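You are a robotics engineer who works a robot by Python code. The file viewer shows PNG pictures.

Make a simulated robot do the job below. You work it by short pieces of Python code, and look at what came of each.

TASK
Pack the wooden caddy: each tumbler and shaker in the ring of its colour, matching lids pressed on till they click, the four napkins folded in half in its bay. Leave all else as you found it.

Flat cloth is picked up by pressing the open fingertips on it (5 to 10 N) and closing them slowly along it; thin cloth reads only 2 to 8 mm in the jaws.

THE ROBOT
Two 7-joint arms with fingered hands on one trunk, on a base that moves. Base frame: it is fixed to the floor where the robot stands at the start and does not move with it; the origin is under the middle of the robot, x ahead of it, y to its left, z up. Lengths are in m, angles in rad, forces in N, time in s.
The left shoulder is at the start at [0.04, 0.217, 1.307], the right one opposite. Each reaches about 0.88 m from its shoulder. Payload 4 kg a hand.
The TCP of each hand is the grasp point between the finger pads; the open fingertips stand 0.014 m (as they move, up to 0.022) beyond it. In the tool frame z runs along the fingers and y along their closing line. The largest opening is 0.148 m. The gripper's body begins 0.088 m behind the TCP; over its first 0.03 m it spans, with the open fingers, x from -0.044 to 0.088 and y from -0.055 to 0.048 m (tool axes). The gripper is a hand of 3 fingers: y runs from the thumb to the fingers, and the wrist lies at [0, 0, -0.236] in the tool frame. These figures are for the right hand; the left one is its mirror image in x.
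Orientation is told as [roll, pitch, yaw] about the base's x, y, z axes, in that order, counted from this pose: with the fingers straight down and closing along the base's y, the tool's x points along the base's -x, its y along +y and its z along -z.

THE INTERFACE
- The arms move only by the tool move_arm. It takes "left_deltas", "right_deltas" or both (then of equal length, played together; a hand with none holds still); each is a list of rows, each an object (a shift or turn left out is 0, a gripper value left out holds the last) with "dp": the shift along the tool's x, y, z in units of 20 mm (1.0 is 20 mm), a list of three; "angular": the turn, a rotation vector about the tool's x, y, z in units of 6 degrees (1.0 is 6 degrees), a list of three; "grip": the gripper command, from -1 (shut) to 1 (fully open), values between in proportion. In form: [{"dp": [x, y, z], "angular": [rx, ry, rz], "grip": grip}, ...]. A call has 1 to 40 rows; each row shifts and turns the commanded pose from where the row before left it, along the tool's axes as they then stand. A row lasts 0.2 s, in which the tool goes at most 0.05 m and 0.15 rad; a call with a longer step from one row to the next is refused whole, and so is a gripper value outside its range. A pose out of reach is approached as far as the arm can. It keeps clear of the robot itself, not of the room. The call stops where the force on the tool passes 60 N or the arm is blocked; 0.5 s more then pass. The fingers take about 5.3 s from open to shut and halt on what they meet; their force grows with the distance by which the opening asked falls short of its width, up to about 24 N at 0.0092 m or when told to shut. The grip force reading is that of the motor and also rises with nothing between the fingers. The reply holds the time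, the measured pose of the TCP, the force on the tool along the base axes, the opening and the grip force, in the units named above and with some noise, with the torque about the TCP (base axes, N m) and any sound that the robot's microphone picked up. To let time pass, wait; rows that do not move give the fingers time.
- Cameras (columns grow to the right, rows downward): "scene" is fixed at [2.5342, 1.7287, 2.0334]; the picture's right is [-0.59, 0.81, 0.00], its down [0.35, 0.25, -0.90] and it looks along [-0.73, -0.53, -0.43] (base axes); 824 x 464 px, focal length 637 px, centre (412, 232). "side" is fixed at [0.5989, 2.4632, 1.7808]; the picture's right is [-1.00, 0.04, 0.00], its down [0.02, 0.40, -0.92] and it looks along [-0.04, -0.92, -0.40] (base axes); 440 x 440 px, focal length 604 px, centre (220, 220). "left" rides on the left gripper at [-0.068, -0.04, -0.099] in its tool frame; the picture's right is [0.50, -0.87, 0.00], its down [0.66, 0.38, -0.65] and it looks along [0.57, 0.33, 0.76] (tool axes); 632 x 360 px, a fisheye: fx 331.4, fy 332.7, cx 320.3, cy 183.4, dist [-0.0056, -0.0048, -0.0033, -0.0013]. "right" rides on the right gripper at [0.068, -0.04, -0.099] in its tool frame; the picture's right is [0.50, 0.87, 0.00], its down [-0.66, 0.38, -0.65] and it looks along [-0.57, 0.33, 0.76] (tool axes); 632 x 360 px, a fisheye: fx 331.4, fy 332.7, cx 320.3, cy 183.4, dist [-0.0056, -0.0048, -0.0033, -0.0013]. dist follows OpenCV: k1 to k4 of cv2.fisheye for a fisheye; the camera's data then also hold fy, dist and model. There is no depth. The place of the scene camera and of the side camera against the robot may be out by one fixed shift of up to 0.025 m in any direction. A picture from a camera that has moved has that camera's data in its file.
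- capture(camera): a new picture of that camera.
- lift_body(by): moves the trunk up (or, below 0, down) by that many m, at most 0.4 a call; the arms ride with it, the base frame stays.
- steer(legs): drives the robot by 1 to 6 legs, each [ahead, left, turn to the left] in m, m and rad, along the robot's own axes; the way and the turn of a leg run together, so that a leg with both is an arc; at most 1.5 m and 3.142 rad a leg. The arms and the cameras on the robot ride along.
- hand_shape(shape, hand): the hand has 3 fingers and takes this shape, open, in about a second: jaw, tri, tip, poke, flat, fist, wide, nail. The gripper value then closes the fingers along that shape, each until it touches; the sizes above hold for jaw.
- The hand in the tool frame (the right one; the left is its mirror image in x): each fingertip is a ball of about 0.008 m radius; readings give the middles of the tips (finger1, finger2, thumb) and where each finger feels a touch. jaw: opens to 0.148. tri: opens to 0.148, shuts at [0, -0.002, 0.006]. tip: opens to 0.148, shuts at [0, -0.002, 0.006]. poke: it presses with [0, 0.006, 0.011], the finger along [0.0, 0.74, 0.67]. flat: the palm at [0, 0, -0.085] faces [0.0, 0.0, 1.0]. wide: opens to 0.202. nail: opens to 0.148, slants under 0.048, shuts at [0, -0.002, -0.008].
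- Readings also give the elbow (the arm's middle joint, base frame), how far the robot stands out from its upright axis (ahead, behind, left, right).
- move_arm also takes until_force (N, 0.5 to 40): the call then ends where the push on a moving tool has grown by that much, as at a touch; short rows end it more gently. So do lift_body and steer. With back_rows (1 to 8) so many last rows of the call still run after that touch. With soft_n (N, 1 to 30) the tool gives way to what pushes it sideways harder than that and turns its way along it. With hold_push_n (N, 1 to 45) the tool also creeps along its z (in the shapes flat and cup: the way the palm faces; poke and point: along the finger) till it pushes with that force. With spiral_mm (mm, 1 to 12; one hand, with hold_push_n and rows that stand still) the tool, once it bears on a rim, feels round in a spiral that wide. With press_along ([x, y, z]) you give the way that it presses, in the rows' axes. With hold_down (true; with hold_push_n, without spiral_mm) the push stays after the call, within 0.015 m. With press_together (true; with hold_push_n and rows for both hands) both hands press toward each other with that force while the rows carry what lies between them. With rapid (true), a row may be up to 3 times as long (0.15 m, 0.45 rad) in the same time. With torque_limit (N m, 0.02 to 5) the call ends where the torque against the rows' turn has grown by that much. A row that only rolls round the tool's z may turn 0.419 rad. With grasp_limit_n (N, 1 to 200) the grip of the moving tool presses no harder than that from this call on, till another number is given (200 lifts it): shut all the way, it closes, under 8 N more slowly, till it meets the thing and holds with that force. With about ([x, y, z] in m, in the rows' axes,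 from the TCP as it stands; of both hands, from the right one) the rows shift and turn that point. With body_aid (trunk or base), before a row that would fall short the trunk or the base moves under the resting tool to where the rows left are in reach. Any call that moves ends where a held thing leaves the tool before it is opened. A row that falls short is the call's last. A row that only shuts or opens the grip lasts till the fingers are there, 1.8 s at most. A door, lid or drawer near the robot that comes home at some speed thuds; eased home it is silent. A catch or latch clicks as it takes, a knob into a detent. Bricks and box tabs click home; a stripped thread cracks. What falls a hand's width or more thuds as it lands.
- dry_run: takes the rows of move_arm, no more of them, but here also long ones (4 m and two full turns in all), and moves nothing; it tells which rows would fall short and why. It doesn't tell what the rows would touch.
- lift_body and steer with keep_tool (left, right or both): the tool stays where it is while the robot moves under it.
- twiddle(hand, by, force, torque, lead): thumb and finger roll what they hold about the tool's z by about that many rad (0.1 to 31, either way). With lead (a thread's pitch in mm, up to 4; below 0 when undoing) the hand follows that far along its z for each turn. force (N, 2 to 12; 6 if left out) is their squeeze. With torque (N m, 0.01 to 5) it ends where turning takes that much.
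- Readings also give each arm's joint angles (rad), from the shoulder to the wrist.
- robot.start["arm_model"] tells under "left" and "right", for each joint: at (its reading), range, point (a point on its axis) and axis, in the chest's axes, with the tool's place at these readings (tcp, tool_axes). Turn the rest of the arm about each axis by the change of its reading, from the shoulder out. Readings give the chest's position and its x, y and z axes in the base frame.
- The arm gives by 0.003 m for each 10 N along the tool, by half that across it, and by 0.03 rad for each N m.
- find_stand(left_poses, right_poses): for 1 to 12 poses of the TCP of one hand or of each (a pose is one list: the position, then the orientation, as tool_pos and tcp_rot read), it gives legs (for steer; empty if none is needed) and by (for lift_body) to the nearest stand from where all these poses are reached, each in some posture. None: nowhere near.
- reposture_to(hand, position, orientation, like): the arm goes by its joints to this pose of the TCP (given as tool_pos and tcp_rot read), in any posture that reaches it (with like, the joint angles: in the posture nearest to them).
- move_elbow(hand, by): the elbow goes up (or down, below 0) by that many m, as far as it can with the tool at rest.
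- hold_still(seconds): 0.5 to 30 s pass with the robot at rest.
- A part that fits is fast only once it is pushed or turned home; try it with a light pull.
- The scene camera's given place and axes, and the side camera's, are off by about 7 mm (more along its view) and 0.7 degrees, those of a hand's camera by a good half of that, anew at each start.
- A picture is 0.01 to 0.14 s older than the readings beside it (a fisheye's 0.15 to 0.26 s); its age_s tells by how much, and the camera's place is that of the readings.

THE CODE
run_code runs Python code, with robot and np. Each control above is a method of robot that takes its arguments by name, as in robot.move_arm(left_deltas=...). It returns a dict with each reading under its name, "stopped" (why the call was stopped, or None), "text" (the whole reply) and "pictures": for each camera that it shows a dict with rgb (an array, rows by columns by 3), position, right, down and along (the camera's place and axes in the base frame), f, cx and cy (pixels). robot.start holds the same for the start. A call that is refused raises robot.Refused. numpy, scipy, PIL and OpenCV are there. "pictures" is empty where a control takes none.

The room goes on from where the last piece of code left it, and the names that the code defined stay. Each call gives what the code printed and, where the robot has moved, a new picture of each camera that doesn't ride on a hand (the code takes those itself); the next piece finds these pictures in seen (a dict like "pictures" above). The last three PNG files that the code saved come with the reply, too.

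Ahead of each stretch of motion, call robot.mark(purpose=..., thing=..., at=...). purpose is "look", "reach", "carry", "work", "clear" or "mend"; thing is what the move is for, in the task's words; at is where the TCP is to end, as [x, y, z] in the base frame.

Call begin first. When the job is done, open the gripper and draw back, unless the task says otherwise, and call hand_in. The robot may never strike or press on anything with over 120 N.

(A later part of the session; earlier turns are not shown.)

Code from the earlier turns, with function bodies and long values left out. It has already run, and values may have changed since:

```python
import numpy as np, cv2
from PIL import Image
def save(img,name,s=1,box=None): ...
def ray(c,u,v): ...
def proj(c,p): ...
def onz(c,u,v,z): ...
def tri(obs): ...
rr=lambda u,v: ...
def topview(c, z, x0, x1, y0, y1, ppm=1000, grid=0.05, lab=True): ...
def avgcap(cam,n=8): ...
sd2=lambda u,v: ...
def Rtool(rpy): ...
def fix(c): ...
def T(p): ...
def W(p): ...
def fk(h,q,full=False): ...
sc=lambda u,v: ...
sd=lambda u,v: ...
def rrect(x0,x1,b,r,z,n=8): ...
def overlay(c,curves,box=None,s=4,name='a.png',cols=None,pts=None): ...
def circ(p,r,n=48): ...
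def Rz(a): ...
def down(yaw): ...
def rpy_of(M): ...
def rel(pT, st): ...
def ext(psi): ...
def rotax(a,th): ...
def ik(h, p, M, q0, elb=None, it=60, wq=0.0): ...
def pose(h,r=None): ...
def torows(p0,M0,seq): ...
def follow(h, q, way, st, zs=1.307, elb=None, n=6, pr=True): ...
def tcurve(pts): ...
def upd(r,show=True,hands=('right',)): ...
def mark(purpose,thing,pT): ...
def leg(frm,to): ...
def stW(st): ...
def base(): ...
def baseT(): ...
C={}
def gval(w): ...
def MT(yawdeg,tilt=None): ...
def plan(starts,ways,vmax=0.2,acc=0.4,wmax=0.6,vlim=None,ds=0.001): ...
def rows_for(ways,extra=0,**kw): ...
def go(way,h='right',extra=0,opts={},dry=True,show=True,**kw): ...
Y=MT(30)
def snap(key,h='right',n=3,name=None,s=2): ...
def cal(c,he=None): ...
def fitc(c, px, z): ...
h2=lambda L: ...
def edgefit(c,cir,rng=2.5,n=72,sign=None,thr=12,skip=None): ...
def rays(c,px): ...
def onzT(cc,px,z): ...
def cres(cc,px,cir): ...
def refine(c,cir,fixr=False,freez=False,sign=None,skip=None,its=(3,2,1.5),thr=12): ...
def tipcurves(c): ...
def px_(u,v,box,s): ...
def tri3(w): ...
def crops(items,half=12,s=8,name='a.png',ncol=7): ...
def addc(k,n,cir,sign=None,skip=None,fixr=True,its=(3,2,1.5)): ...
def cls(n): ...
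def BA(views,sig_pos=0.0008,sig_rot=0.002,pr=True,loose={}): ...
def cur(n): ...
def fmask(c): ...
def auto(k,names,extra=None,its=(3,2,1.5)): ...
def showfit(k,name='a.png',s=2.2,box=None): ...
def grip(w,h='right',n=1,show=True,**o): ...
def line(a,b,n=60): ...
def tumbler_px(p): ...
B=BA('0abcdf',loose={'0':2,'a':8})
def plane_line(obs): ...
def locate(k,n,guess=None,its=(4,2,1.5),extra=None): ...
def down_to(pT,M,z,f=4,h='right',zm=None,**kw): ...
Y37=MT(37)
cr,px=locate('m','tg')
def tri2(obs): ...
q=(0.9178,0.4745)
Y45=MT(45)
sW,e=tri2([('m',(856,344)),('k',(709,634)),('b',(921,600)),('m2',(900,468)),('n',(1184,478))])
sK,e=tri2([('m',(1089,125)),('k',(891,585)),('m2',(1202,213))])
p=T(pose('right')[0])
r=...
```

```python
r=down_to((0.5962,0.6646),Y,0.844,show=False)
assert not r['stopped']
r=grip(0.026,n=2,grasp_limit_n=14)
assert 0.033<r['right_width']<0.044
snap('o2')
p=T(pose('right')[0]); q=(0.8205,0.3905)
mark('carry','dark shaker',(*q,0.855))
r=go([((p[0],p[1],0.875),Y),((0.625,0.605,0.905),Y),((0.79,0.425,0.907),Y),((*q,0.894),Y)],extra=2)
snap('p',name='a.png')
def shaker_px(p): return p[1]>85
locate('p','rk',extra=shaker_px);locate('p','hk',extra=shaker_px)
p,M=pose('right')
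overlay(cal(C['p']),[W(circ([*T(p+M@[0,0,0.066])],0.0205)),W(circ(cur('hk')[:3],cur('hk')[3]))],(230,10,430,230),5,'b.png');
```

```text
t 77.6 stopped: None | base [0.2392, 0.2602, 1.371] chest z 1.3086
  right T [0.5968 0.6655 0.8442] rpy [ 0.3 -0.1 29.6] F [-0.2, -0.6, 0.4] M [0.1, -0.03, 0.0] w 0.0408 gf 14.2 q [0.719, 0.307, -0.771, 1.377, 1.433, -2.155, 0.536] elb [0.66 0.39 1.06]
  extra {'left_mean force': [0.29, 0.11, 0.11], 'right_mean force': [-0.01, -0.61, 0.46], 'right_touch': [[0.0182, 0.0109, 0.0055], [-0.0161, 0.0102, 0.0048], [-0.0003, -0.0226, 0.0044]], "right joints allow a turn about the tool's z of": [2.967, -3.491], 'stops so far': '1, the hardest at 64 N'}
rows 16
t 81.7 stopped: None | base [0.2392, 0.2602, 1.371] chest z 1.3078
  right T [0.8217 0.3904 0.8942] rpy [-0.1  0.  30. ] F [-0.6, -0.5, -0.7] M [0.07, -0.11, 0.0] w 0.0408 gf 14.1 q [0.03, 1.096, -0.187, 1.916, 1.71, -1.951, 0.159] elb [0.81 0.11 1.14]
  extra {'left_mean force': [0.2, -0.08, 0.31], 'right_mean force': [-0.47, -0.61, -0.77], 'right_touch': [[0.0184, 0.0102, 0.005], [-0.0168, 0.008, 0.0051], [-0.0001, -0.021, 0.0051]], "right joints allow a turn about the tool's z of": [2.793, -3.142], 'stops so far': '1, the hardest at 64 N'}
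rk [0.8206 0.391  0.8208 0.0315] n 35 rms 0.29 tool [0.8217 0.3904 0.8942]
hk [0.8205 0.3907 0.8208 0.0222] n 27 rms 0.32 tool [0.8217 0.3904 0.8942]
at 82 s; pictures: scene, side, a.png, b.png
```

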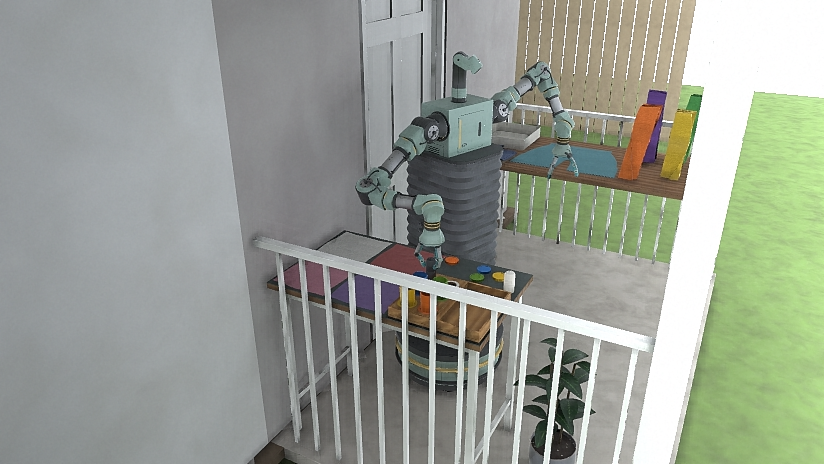

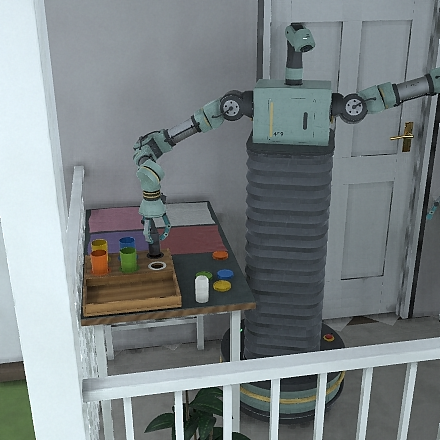

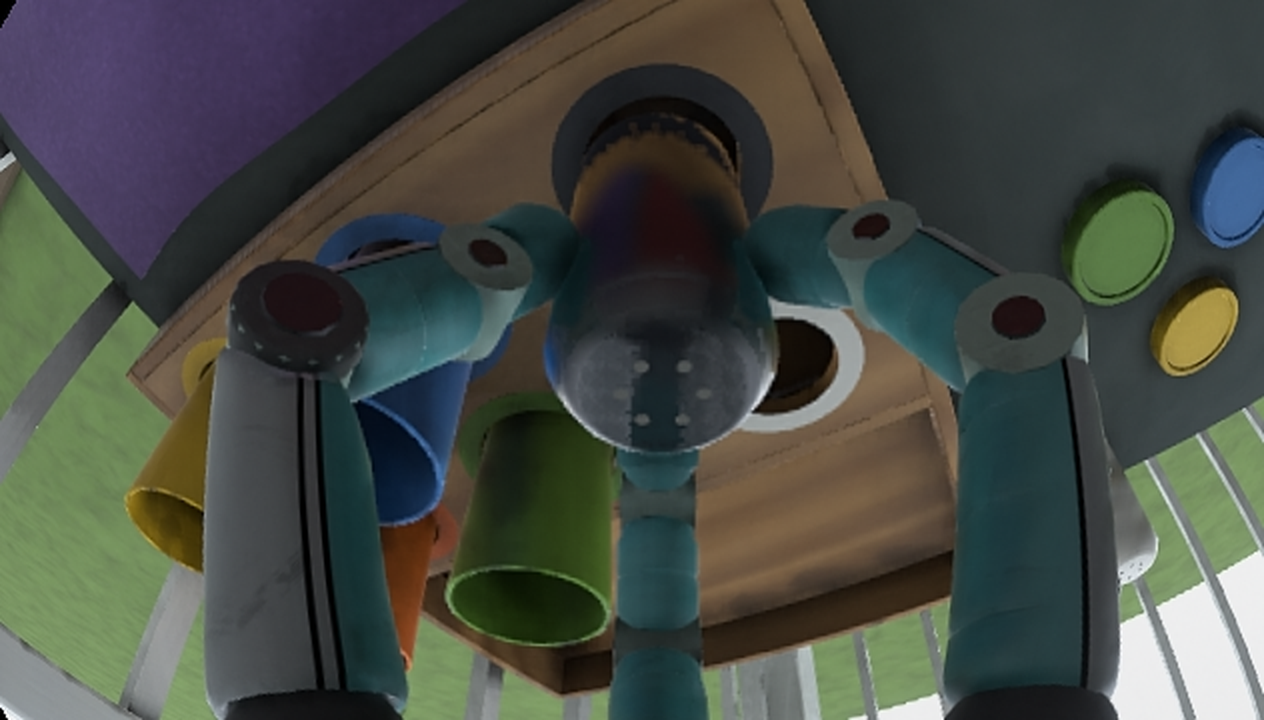

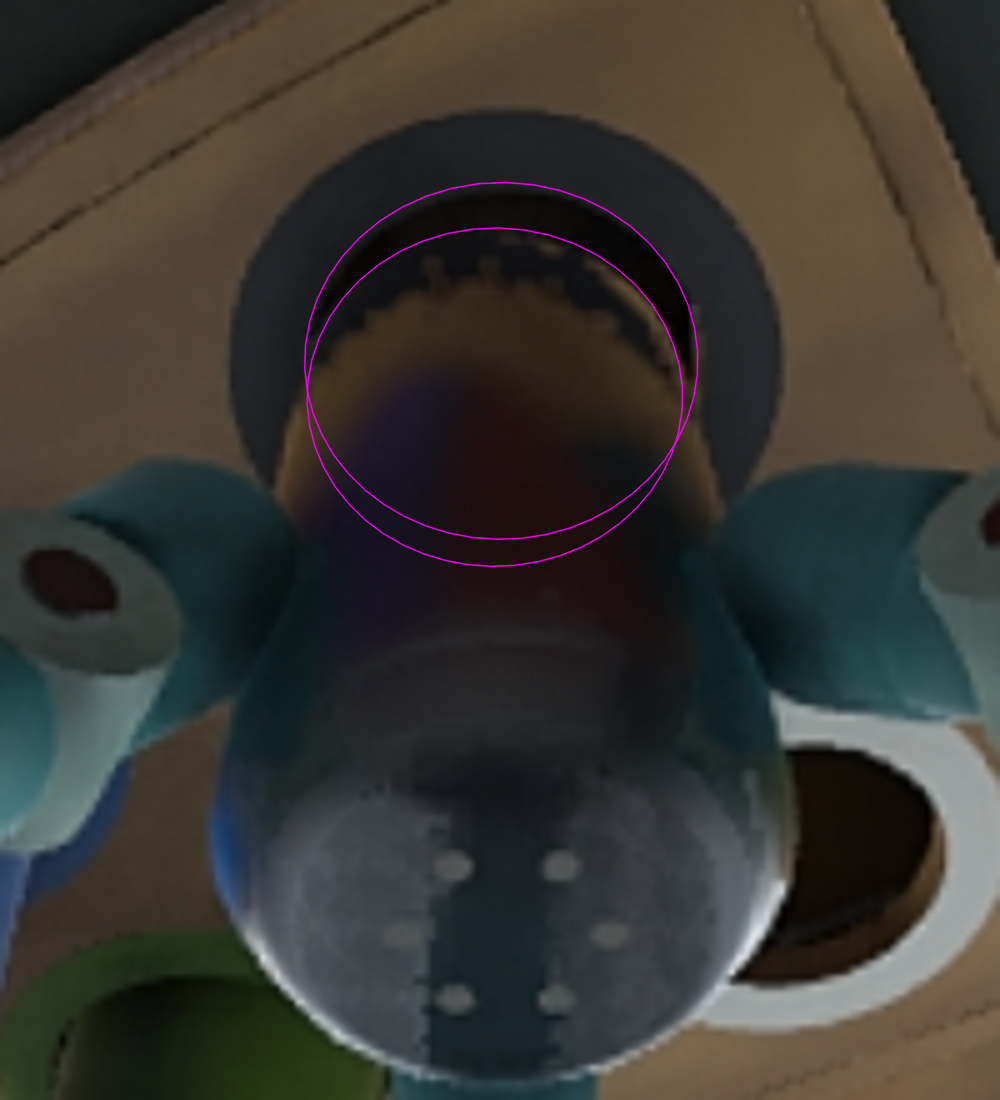

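```python
r=down_to((0.8204,0.3906),Y,0.847,zm=0.890)
```

```text
rows 9
t 84.3 stopped: stopped in row 9 (right hand): the force on the tool changed by as much as was asked; the commanded pose now lies on the row's line, as far along as the tool got | base [0.2392, 0.2602, 1.371] chest z 1.3079
  right T [0.8192 0.3913 0.8548] rpy [ 0.3  0.  30.1] F [-0.1, -0.4, -0.2] M [0.12, -0.02, 0.0] w 0.0416 gf 14.1 q [0.0, 1.005, -0.182, 1.847, 1.593, -1.902, 0.072] elb [0.79 0.11 1.11]
  extra {'right_touch': [[0.0195, 0.0092, 0.0051], [-0.0178, 0.0085, 0.0051], [0.0, -0.022, 0.0051]], "right joints allow a turn about the tool's z of": [2.793, -2.967], 'stops so far': '1, the hardest at 64 N', 'stopped in row 9 (right hand)': "the force on the tool changed by as much as was asked; the commanded pose now lies on the row's line, as far along as the tool got"}
at 84 s; pictures: scene, side
```

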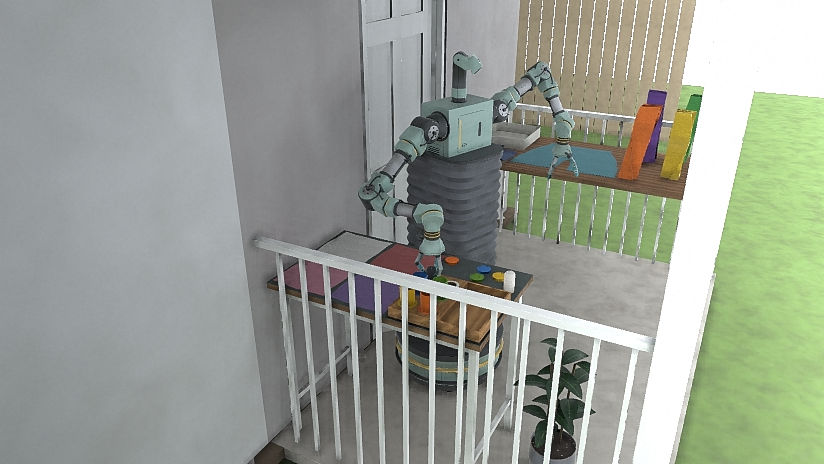

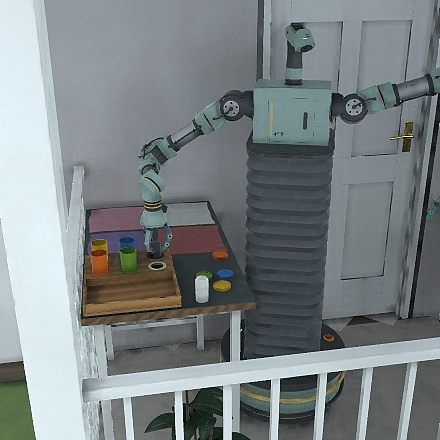

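```python
p=T(pose('right')[0])
mark('clear','dark shaker',(p[0],p[1],0.9))
grip(0.058,show=False)
mark('reach','white shaker',(*sW[:2],0.844))
r=go([((p[0],p[1],0.889),Y,0.058),((0.805,0.42,0.907),Y,0.062),((0.712,0.625,0.905),Y),((*sW[:2],0.895),Y)],extra=2,vlim=[0.08,None,None,None])
snap('q')
overlay(cal(C['q']),[W(circ(sW,0.008)),W(circ([*sW[:2],0.778],0.0205))],(130,0,530,330),3.4,'a.png');
```

```text
rows 15
t 89.2 stopped: None | base [0.2391, 0.2602, 1.371] chest z 1.3079
  right T [0.693  0.6636 0.8944] rpy [-0.2  0.1 30. ] F [0.2, -0.6, 0.2] M [0.09, 0.02, -0.02] w 0.06 gf 0.0 q [0.805, 0.431, -0.668, 1.33, 1.58, -2.262, 0.424] elb [0.71 0.39 1.09]
  extra {'left_mean force': [0.32, -0.04, 0.27], 'right_mean force': [0.17, -0.39, 0.07], "right joints allow a turn about the tool's z of": [2.618, -3.316], 'stops so far': '1, the hardest at 64 N'}
at 89 s; pictures: scene, side, a.png
```

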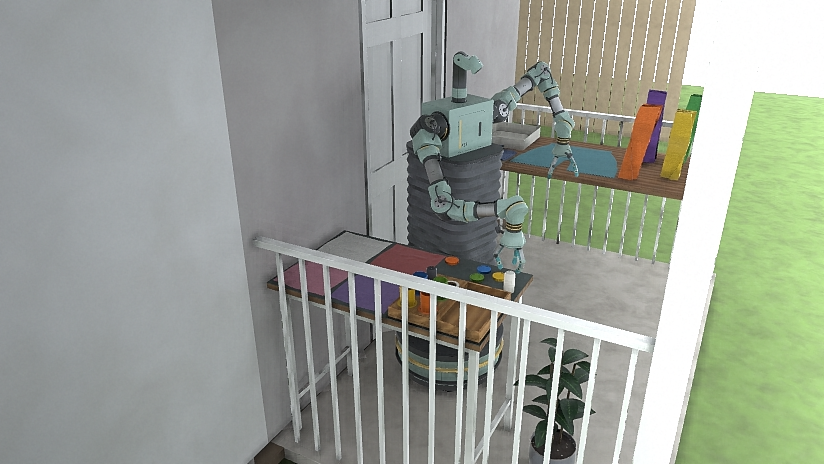

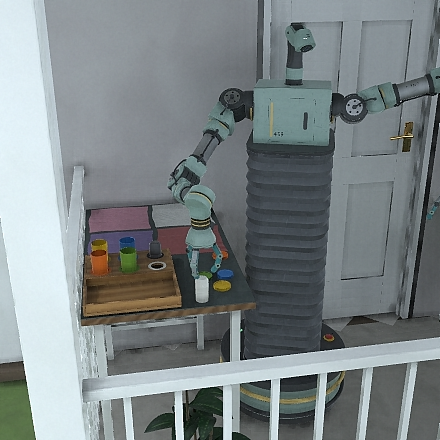

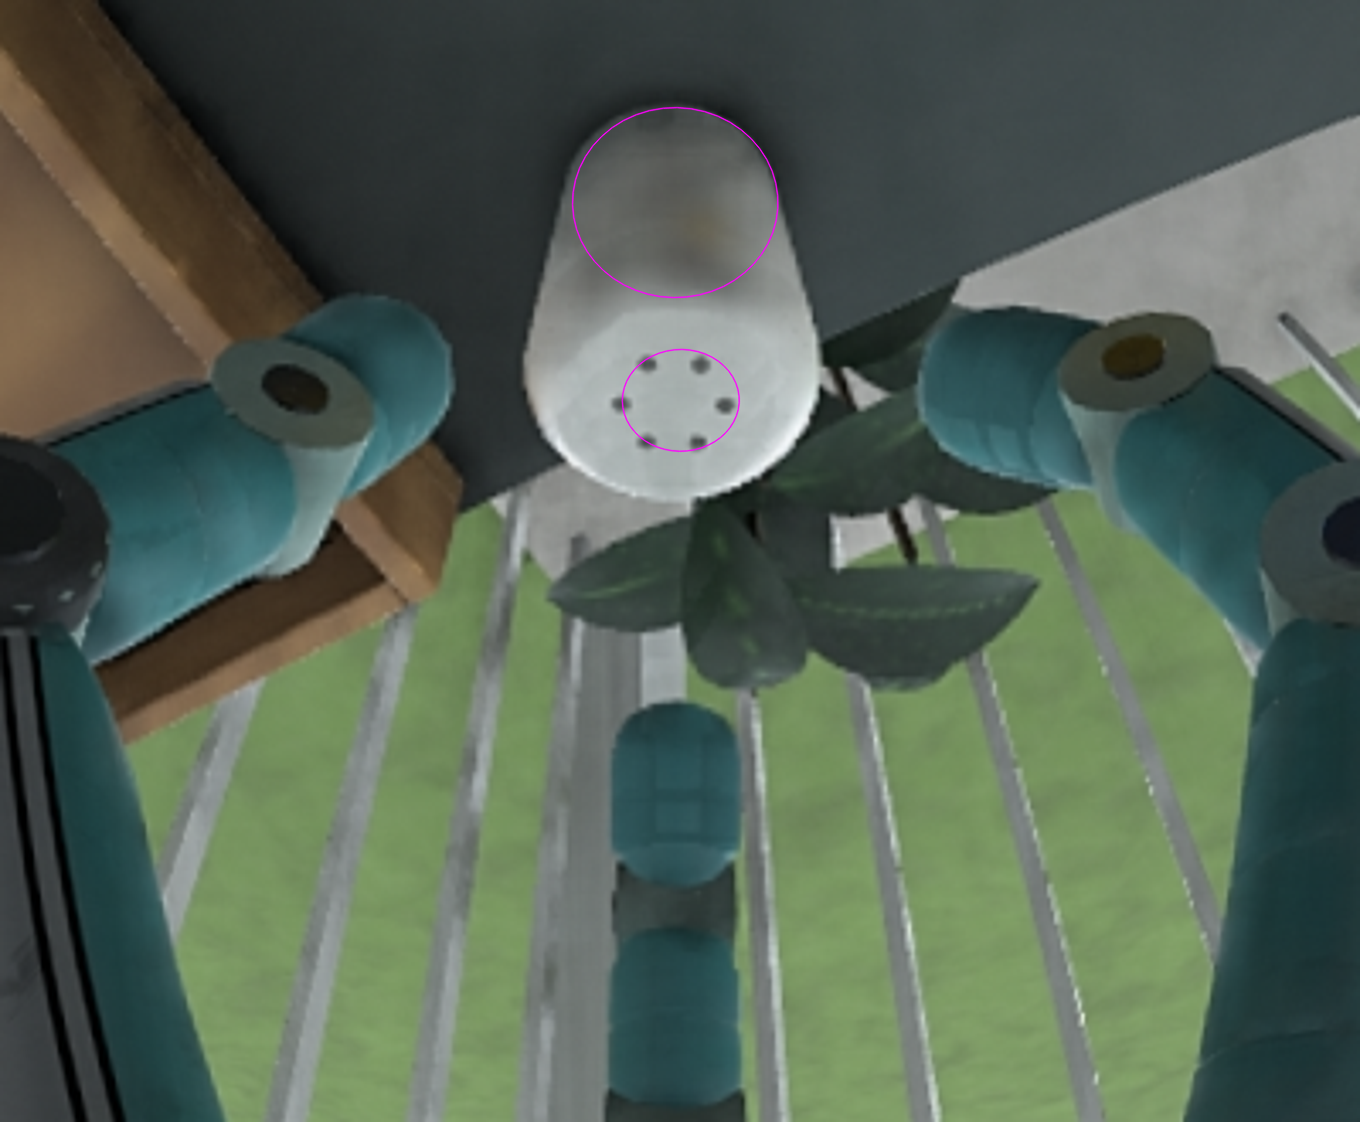

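```python
r=down_to((0.6937,0.6633),Y,0.844,show=False)
assert not r['stopped']
r=grip(0.026,n=2,grasp_limit_n=14)
assert 0.033<r['right_width']<0.044
p=T(pose('right')[0]); q=(0.8203,0.4747)
mark('carry','white shaker',(*q,0.855))
Y40=MT(40)
r=go([((p[0],p[1],0.884),Y),((0.712,0.635,0.907),Y),((0.80,0.505,0.907),Y40),((*q,0.894),Y40)],extra=2)
snap('r',name='a.png')
locate('r','rw',extra=shaker_px);cr,_=locate('r','hw',extra=shaker_px)
p,M=pose('right')
overlay(cal(C['r']),[W(circ([*T(p+M@[0,0,0.066])],0.0205)),W(circ(cr[:3],cr[3]))],(230,10,430,230),5,'b.png');
```

```text
t 93.0 stopped: None | base [0.2392, 0.2602, 1.371] chest z 1.3079
  right T [0.6938 0.6635 0.8444] rpy [ 0.2  0.1 30.1] F [-0.2, -0.6, -0.2] M [0.1, -0.04, 0.01] w 0.0344 gf 10.0 q [0.749, 0.396, -0.66, 1.222, 1.403, -2.07, 0.244] elb [0.69 0.38 1.07]
  extra {'left_mean force': [0.33, -0.06, 0.25], 'right_mean force': [-0.14, -1.06, 0.02], 'right_touch': [[0.0203, 0.0123, 0.0053], [-0.0166, 0.0106, 0.0057], [0.0002, -0.0203, 0.0053]], "right joints allow a turn about the tool's z of": [3.665, -3.142], 'stops so far': '1, the hardest at 64 N'}
rows 13
t 96.4 stopped: None | base [0.2392, 0.2602, 1.371] chest z 1.3082
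  right T [0.82   0.475  0.8942] rpy [-0.4 -0.2 39.8] F [-0.4, -0.9, -1.4] M [0.16, -0.06, -0.01] w 0.0344 gf 14.0 q [0.377, 0.908, -0.37, 1.723, 1.719, -2.159, 0.063] elb [0.8 0.2 1.1]
  extra {'left_mean force': [0.44, 0.06, -0.05], 'right_mean force': [-0.44, -1.11, -1.38], 'right_touch': [[0.0202, 0.0119, 0.0057], [-0.0164, 0.01, 0.0053], [-0.0007, -0.0198, 0.0059]], "right joints allow a turn about the tool's z of": [2.967, -3.142], 'stops so far': '1, the hardest at 64 N'}
rw [0.8198 0.4756 0.8208 0.0315] n 34 rms 0.31 tool [0.82   0.475  0.8942]
hw [0.8198 0.4754 0.8208 0.0222] n 32 rms 0.23 tool [0.82   0.475  0.8942]
at 96 s; pictures: scene, side, a.png, b.png
```

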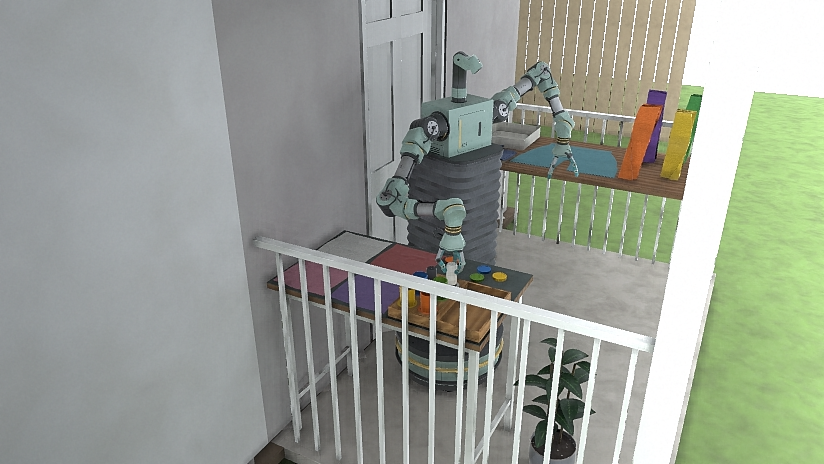

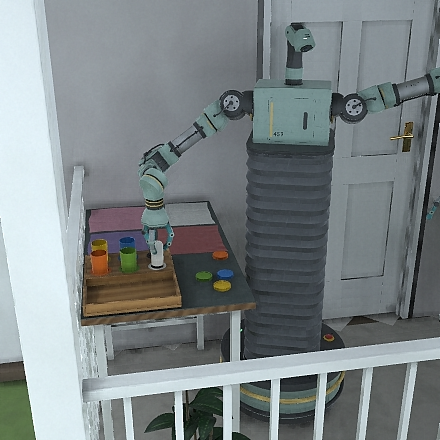

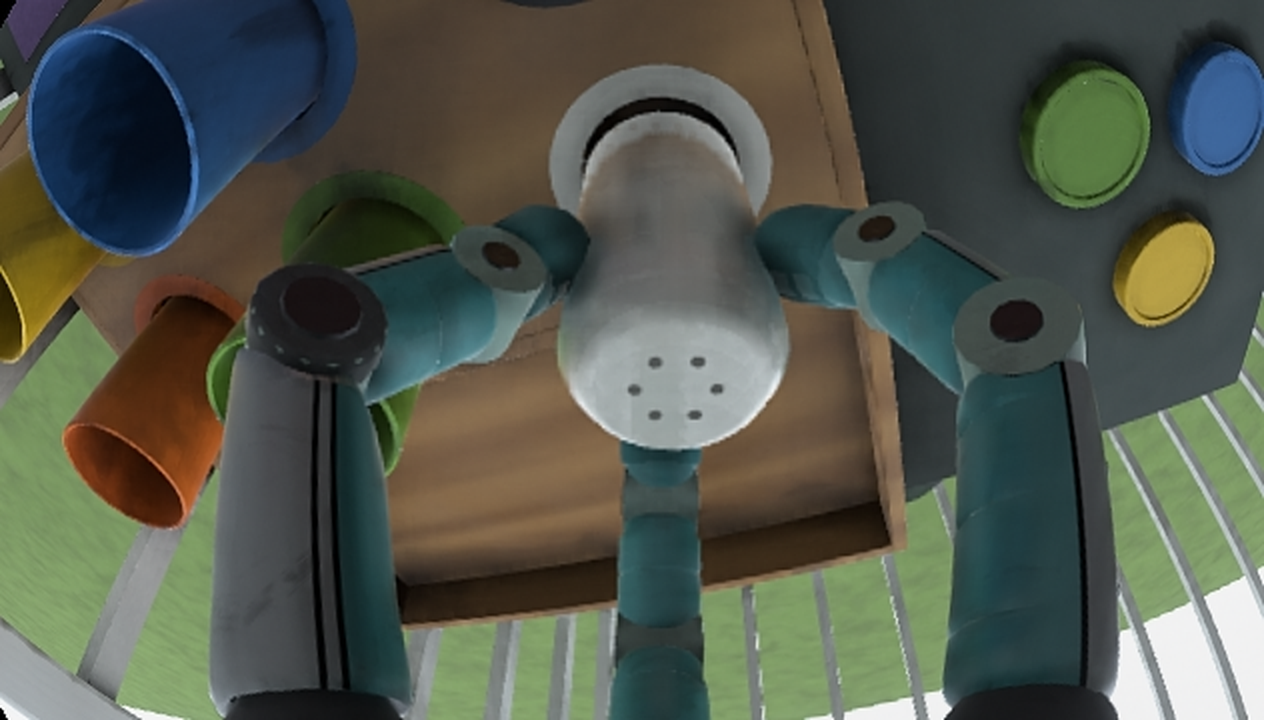

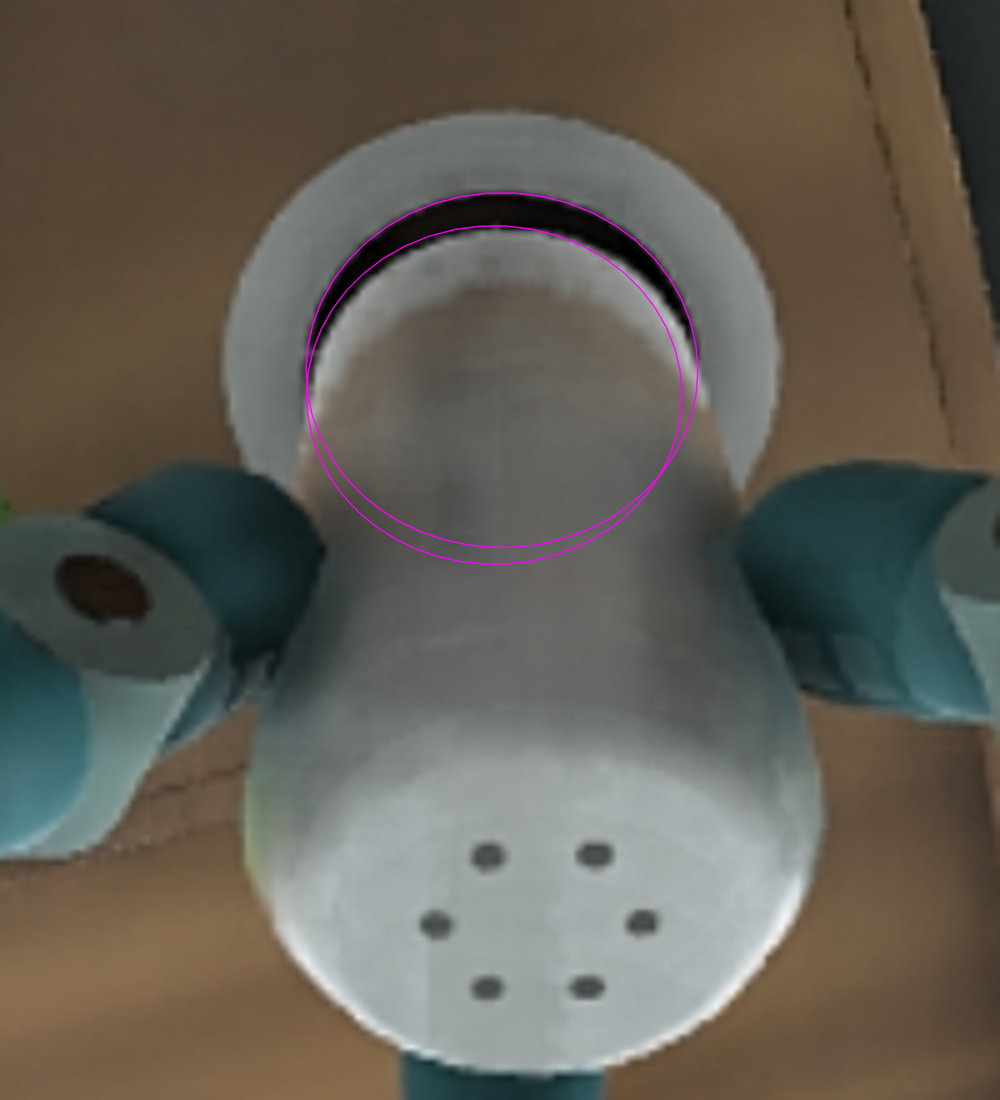

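```python
r=down_to((0.8211,0.4750),Y40,0.847,zm=0.890)
snap('s',name='a.png');
```

```text
rows 9
t 98.9 stopped: stopped in row 9 (right hand): the force on the tool changed by as much as was asked; the commanded pose now lies on the row's line, as far along as the tool got | base [0.2392, 0.2602, 1.371] chest z 1.3085
  right T [0.8202 0.4749 0.856 ] rpy [ 0.1 -0.2 40.3] F [0.0, -0.4, -0.8] M [0.07, 0.01, -0.02] w 0.0348 gf 13.3 q [0.316, 0.838, -0.325, 1.649, 1.588, -2.079, -0.066] elb [0.78 0.2  1.08]
  extra {'right_touch': [[0.0198, 0.0118, 0.0054], [-0.0168, 0.0101, 0.0051], [-0.0005, -0.0196, 0.0061]], "right joints allow a turn about the tool's z of": [2.967, -2.793], 'stops so far': '1, the hardest at 64 N', 'stopped in row 9 (right hand)': "the force on the tool changed by as much as was asked; the commanded pose now lies on the row's line, as far along as the tool got"}
at 99 s; pictures: scene, side, a.png
```

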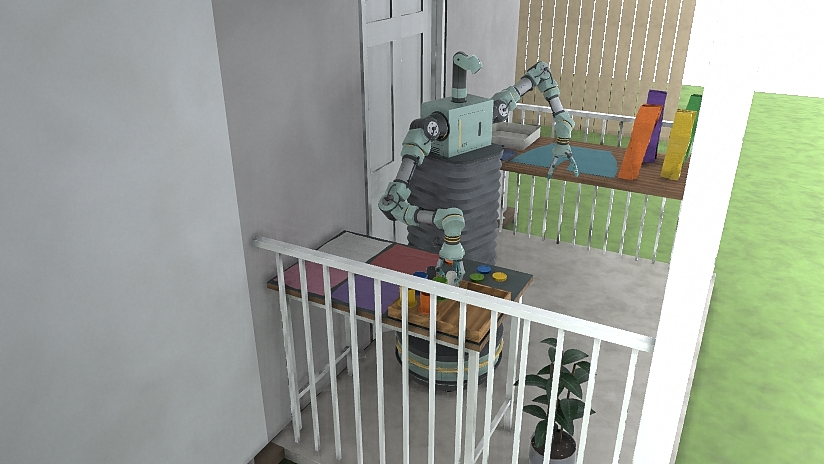

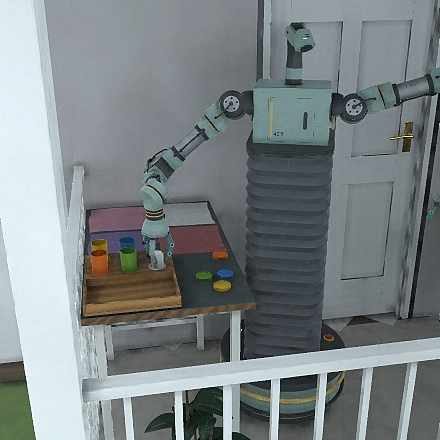

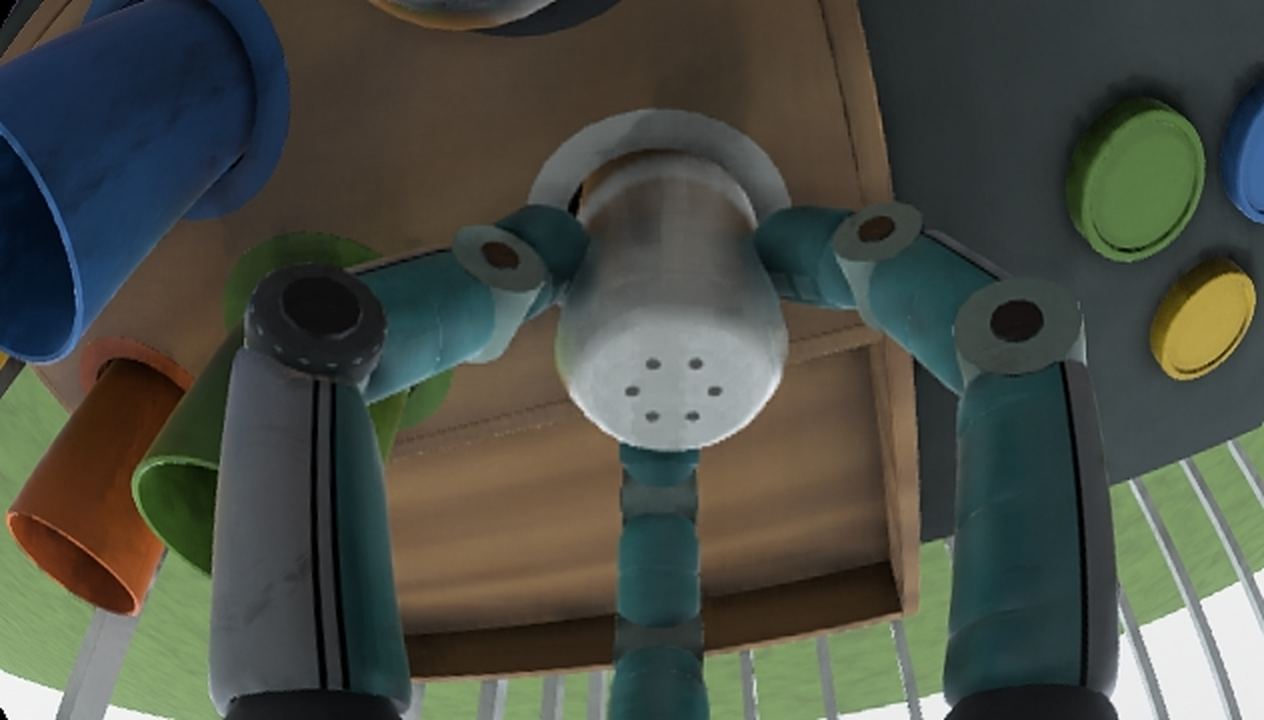

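```python
print(fitc(C['s'],h2([(1084,200),(1155,107),(1205,160),(1128,261)]),0.789))
B['lg']=np.array([0.663,0.519])
for k,ns in [('s',['lg','ly']),('r',['lg','lb','ly']),('p',['lg','lb','ly']),('k',['ly','lb']),('m2',['lg','ly']),('h',['ly','lb'])]:
    auto(k,ns)
def gam(img,g=0.6): return (255*(img/255.)**g).astype(np.uint8)
tiles=[np.array(Image.fromarray(gam(C[k]['rgb'])).crop(b).resize((660,660),Image.BICUBIC)) for k,b in [('s',(520,35,630,145)),('s',(545,110,635,200)),('k',(345,150,445,250)),('a',(270,135,390,255))]]
Image.fromarray(np.vstack([np.hstack(tiles[:2]),np.hstack(tiles[2:])])).save('a.png')
```

```text
[0.662  0.5179 0.789  0.0288]
s lg [0.6629 0.5181 0.7892 0.0287] 69 0.35
s ly [0.6125 0.5948 0.7892 0.0287] 59 0.29
r lg [0.6623 0.5184 0.7892 0.0287] 71 0.33
r lb [0.5862 0.5179 0.7892 0.0287] 52 0.3
r ly [0.6122 0.5948 0.7892 0.0287] 48 0.22
p lg [0.6629 0.5179 0.7892 0.0287] 43 0.23
p lb [0.5867 0.5176 0.7892 0.0287] 46 0.31
p ly [0.613  0.5944 0.7892 0.0287] 56 0.2
k ly [0.6135 0.5927 0.7892 0.0287] 65 0.4
k lb [0.5876 0.5161 0.7892 0.0287] 35 0.34
m2 lg [0.6628 0.5173 0.7892 0.0287] 23 0.26
m2 ly [0.6135 0.5929 0.7892 0.0287] 27 0.32
h ly [0.6128 0.5938 0.7892 0.0287] 56 0.29
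h lb [0.5871 0.5166 0.7892 0.0287] 32 0.3
at 99 s; pictures: a.png
```

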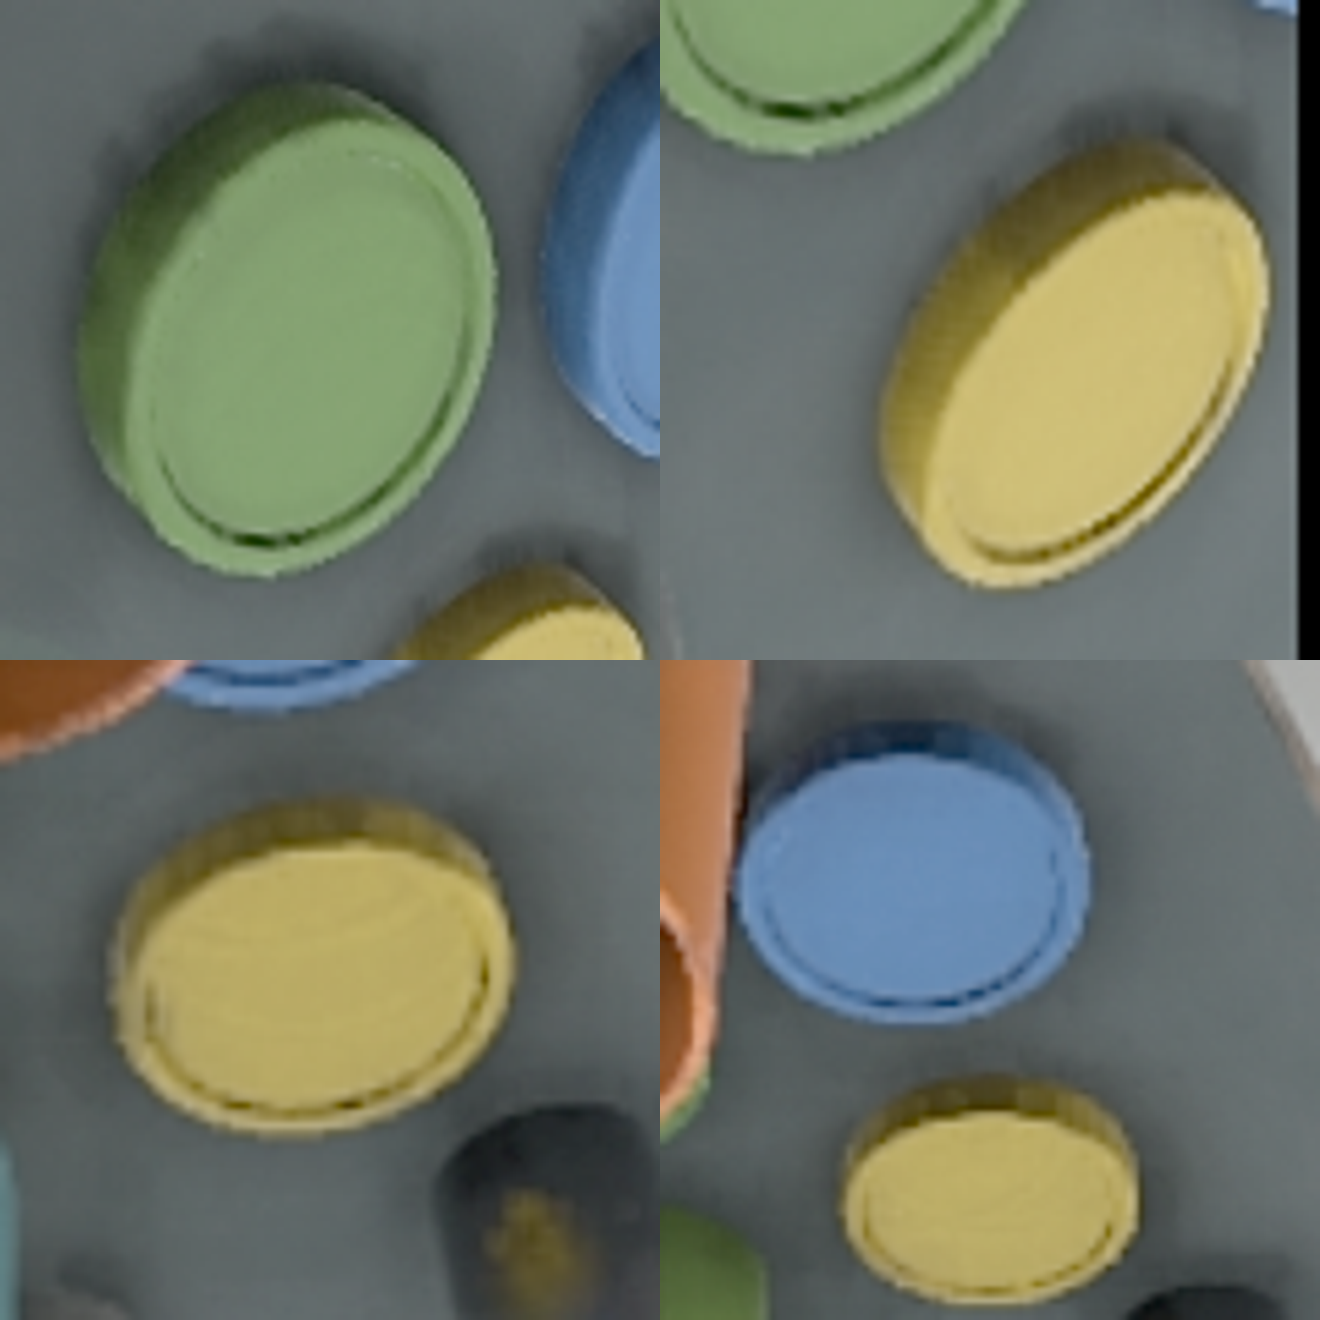

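```python
B['zp']=np.array([0.8873])
for n,q in dict(py=(1.0146,0.391),pb=(0.9174,0.3906),po=(1.0162,0.4755),pg=(0.9173,0.4748)).items(): B[n]=np.array(q)
for k,ns in [('r',['pb','po']),('s',['po','pb']),('p',['pg','py','pb']),('n',['py']),('j',['py']),('m2',['po']),('k',['pb']),('m',['py'])]:
    auto(k,ns)
auto('i',['to','rk','rw','rg','hg','rb']);auto('m',['tg','rk','hk']);auto('k',['to']);auto('n',['rw','hw','lg']);auto('l',['hg','rw','hw']);auto('j',['hk','rk'])
showfit('r','a.png');showfit('p','b.png');showfit('n','c.png')
```

```text
r pb [0.9178 0.3916 0.8873 0.028 ] 40 0.39
r po [1.018  0.4761 0.8873 0.028 ] 17 0.39
s po [1.0201 0.4779 0.8873 0.028 ] 36 0.31
s pb [0.9198 0.3919 0.8873 0.028 ] 25 0.39
p pg [0.9194 0.4765 0.8873 0.028 ] 51 0.5
p py [1.0196 0.3918 0.8873 0.028 ] 18 0.39
p pb [0.9189 0.3927 0.8873 0.028 ] 27 0.31
n py [1.0163 0.3917 0.8873 0.028 ] 33 0.49
j py [1.0154 0.3924 0.8873 0.028 ] 22 0.38
m2 po [1.0131 0.4759 0.8873 0.028 ] 31 0.26
k pb [0.918  0.3917 0.8873 0.028 ] 30 0.34
m py [1.0184 0.3895 0.8873 0.028 ] 18 0.21
i to [0.6009 0.442  0.8766 0.028 ] 44 0.45
i rk [0.8201 0.3893 0.8208 0.0315] 49 0.29
i rw [0.8199 0.4732 0.8208 0.0315] 51 0.34
i rg [0.9162 0.4731 0.8208 0.0364] 70 0.32
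i hg [0.9163 0.4732 0.8208 0.0271] 70 0.33
i rb [0.9166 0.3893 0.8208 0.0364] 35 0.26
m tg [0.6926 0.5898 0.8766 0.028 ] 57 0.4
m rk [0.821  0.3895 0.8208 0.0315] 72 0.22
m hk [0.821  0.3895 0.8208 0.0222] 60 0.31
k to [0.6008 0.4427 0.8766 0.028 ] 55 0.4
n rw [0.8203 0.4752 0.8208 0.0315] 63 0.28
n hw [0.8203 0.4752 0.8208 0.0222] 71 0.36
n lg [0.663  0.5181 0.7892 0.0287] 70 0.27
l hg [0.9196 0.475  0.8208 0.0271] 52 0.3
l rw [0.8231 0.4745 0.8208 0.0315] 38 0.23
l hw [0.8233 0.4747 0.8208 0.0222] 39 0.26
j hk [0.8204 0.3913 0.8208 0.0222] 33 0.3
j rk [0.8202 0.3908 0.8208 0.0315] 40 0.21
at 99 s; pictures: a.png, b.png, c.png
```

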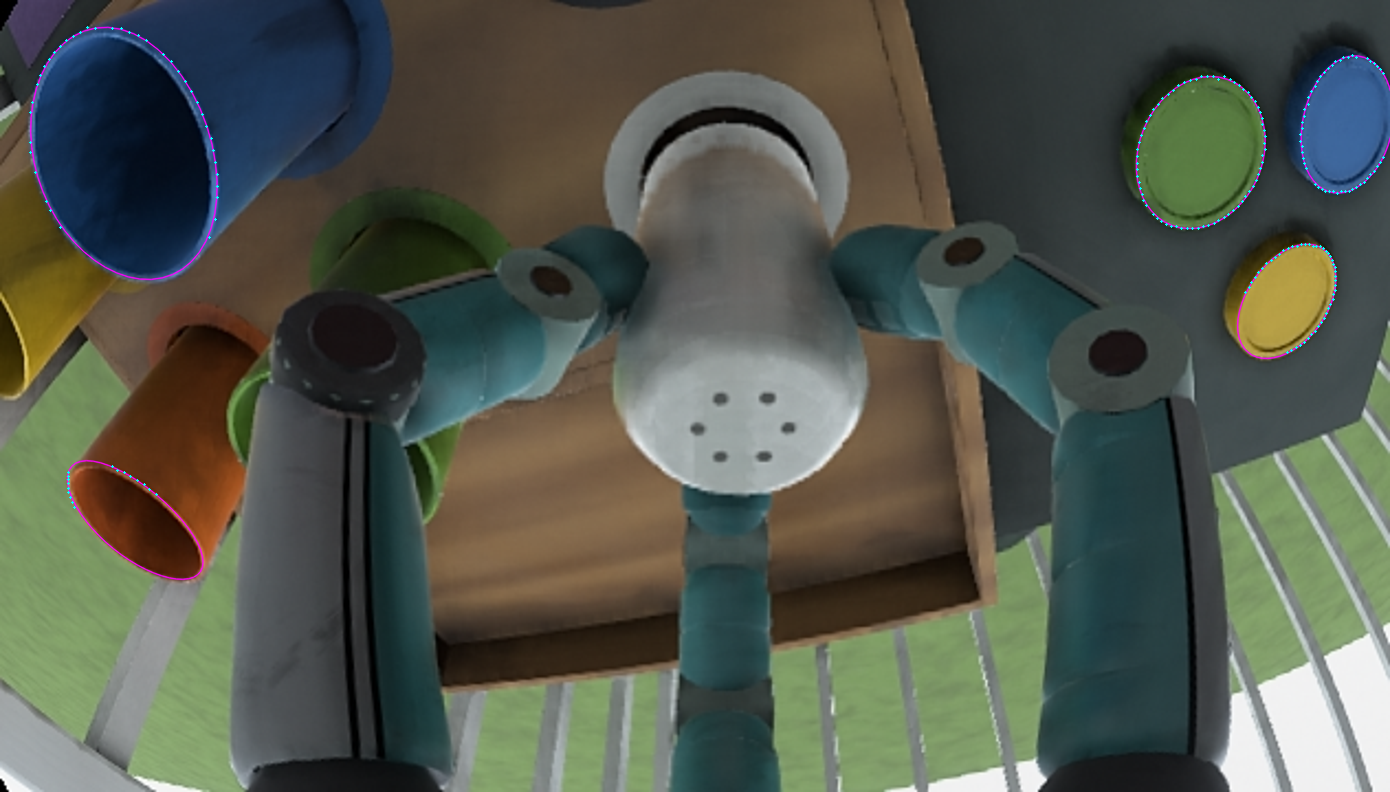

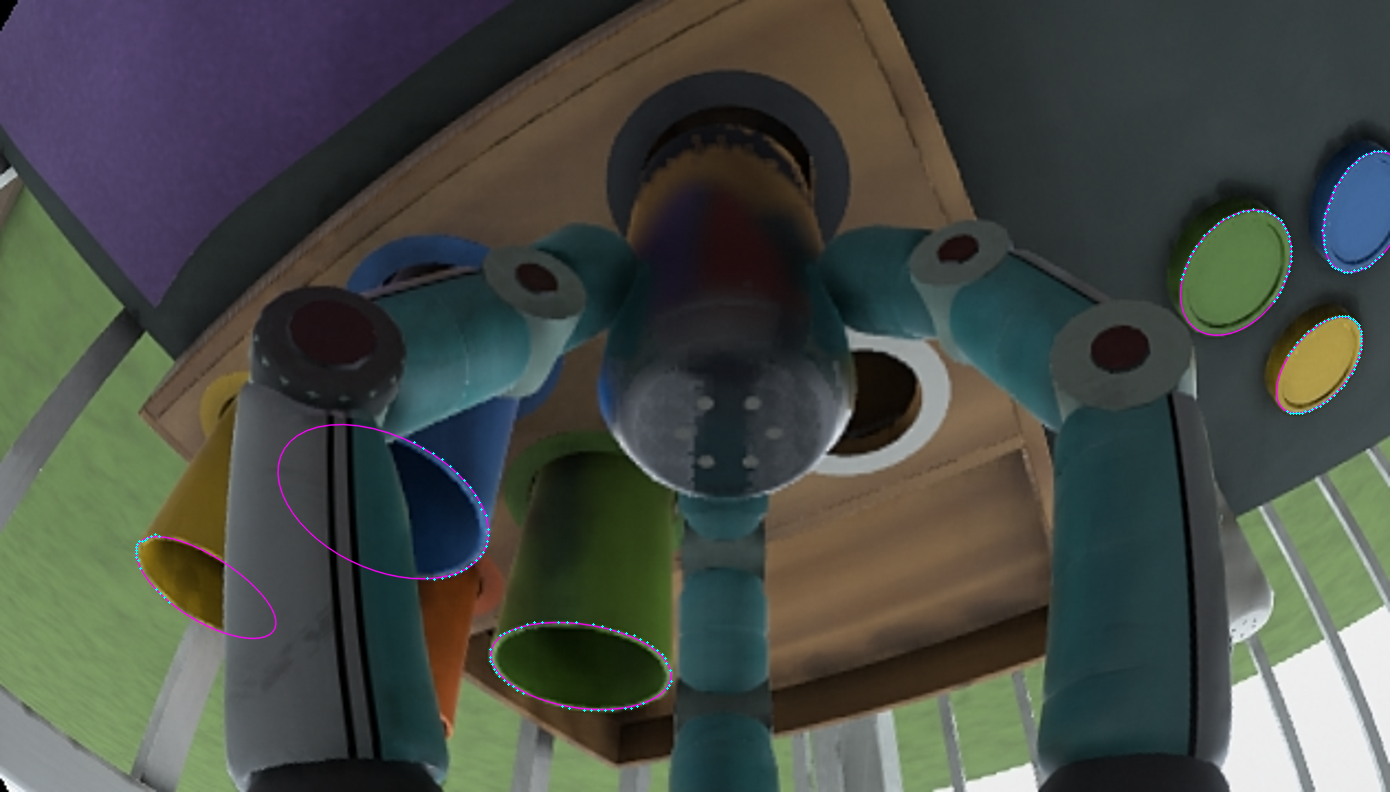

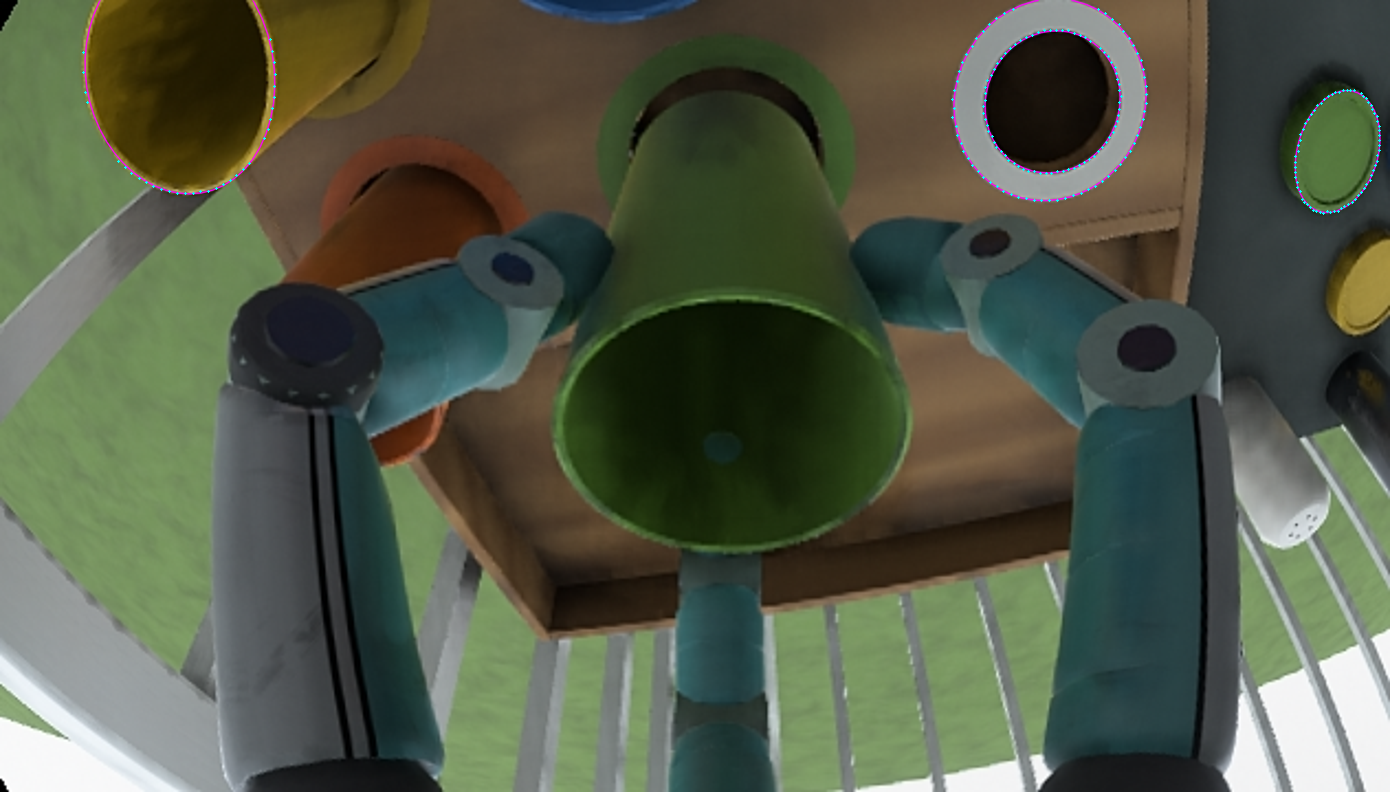

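```python
p=T(pose('right')[0])
mark('clear','white shaker',(p[0],p[1],0.9))
grip(0.058,show=False)
q=(0.613,0.5937)
mark('reach','yellow lid',(*q,0.792))
r=go([((p[0],p[1],0.888),Y40,0.058),((0.785,0.495,0.902),Y40,0.073),((0.66,0.568,0.87),Y),((*q,0.818),Y)],extra=2,vlim=[0.08,None,None,None])
snap('t')
cr,px=locate('t','ly')
overlay(cal(C['t']),[W(circ(cr[:3],cr[3])),W(circ([*cr[:2],0.778],0.029))],(130,0,530,330),3.4,'a.png');
```

```text
rows 14
t 103.6 stopped: None | base [0.2391, 0.2602, 1.371] chest z 1.3087
  right T [0.6139 0.5938 0.8193] rpy [ 0.1  0.3 29.9] F [0.1, -0.2, -0.1] M [0.04, 0.02, -0.01] w 0.0728 gf 0.1 q [0.539, 0.436, -0.716, 1.607, 1.435, -2.175, 0.565] elb [0.69 0.32 1.03]
  extra {'left_mean force': [0.13, -0.03, 0.07], 'right_mean force': [0.73, -0.3, -0.13], "right joints allow a turn about the tool's z of": [2.967, -3.491], 'stops so far': '1, the hardest at 64 N'}
ly [0.6147 0.5933 0.7892 0.0287] n 67 rms 0.38 tool [0.6139 0.5938 0.8193]
at 104 s; pictures: scene, side, a.png
```

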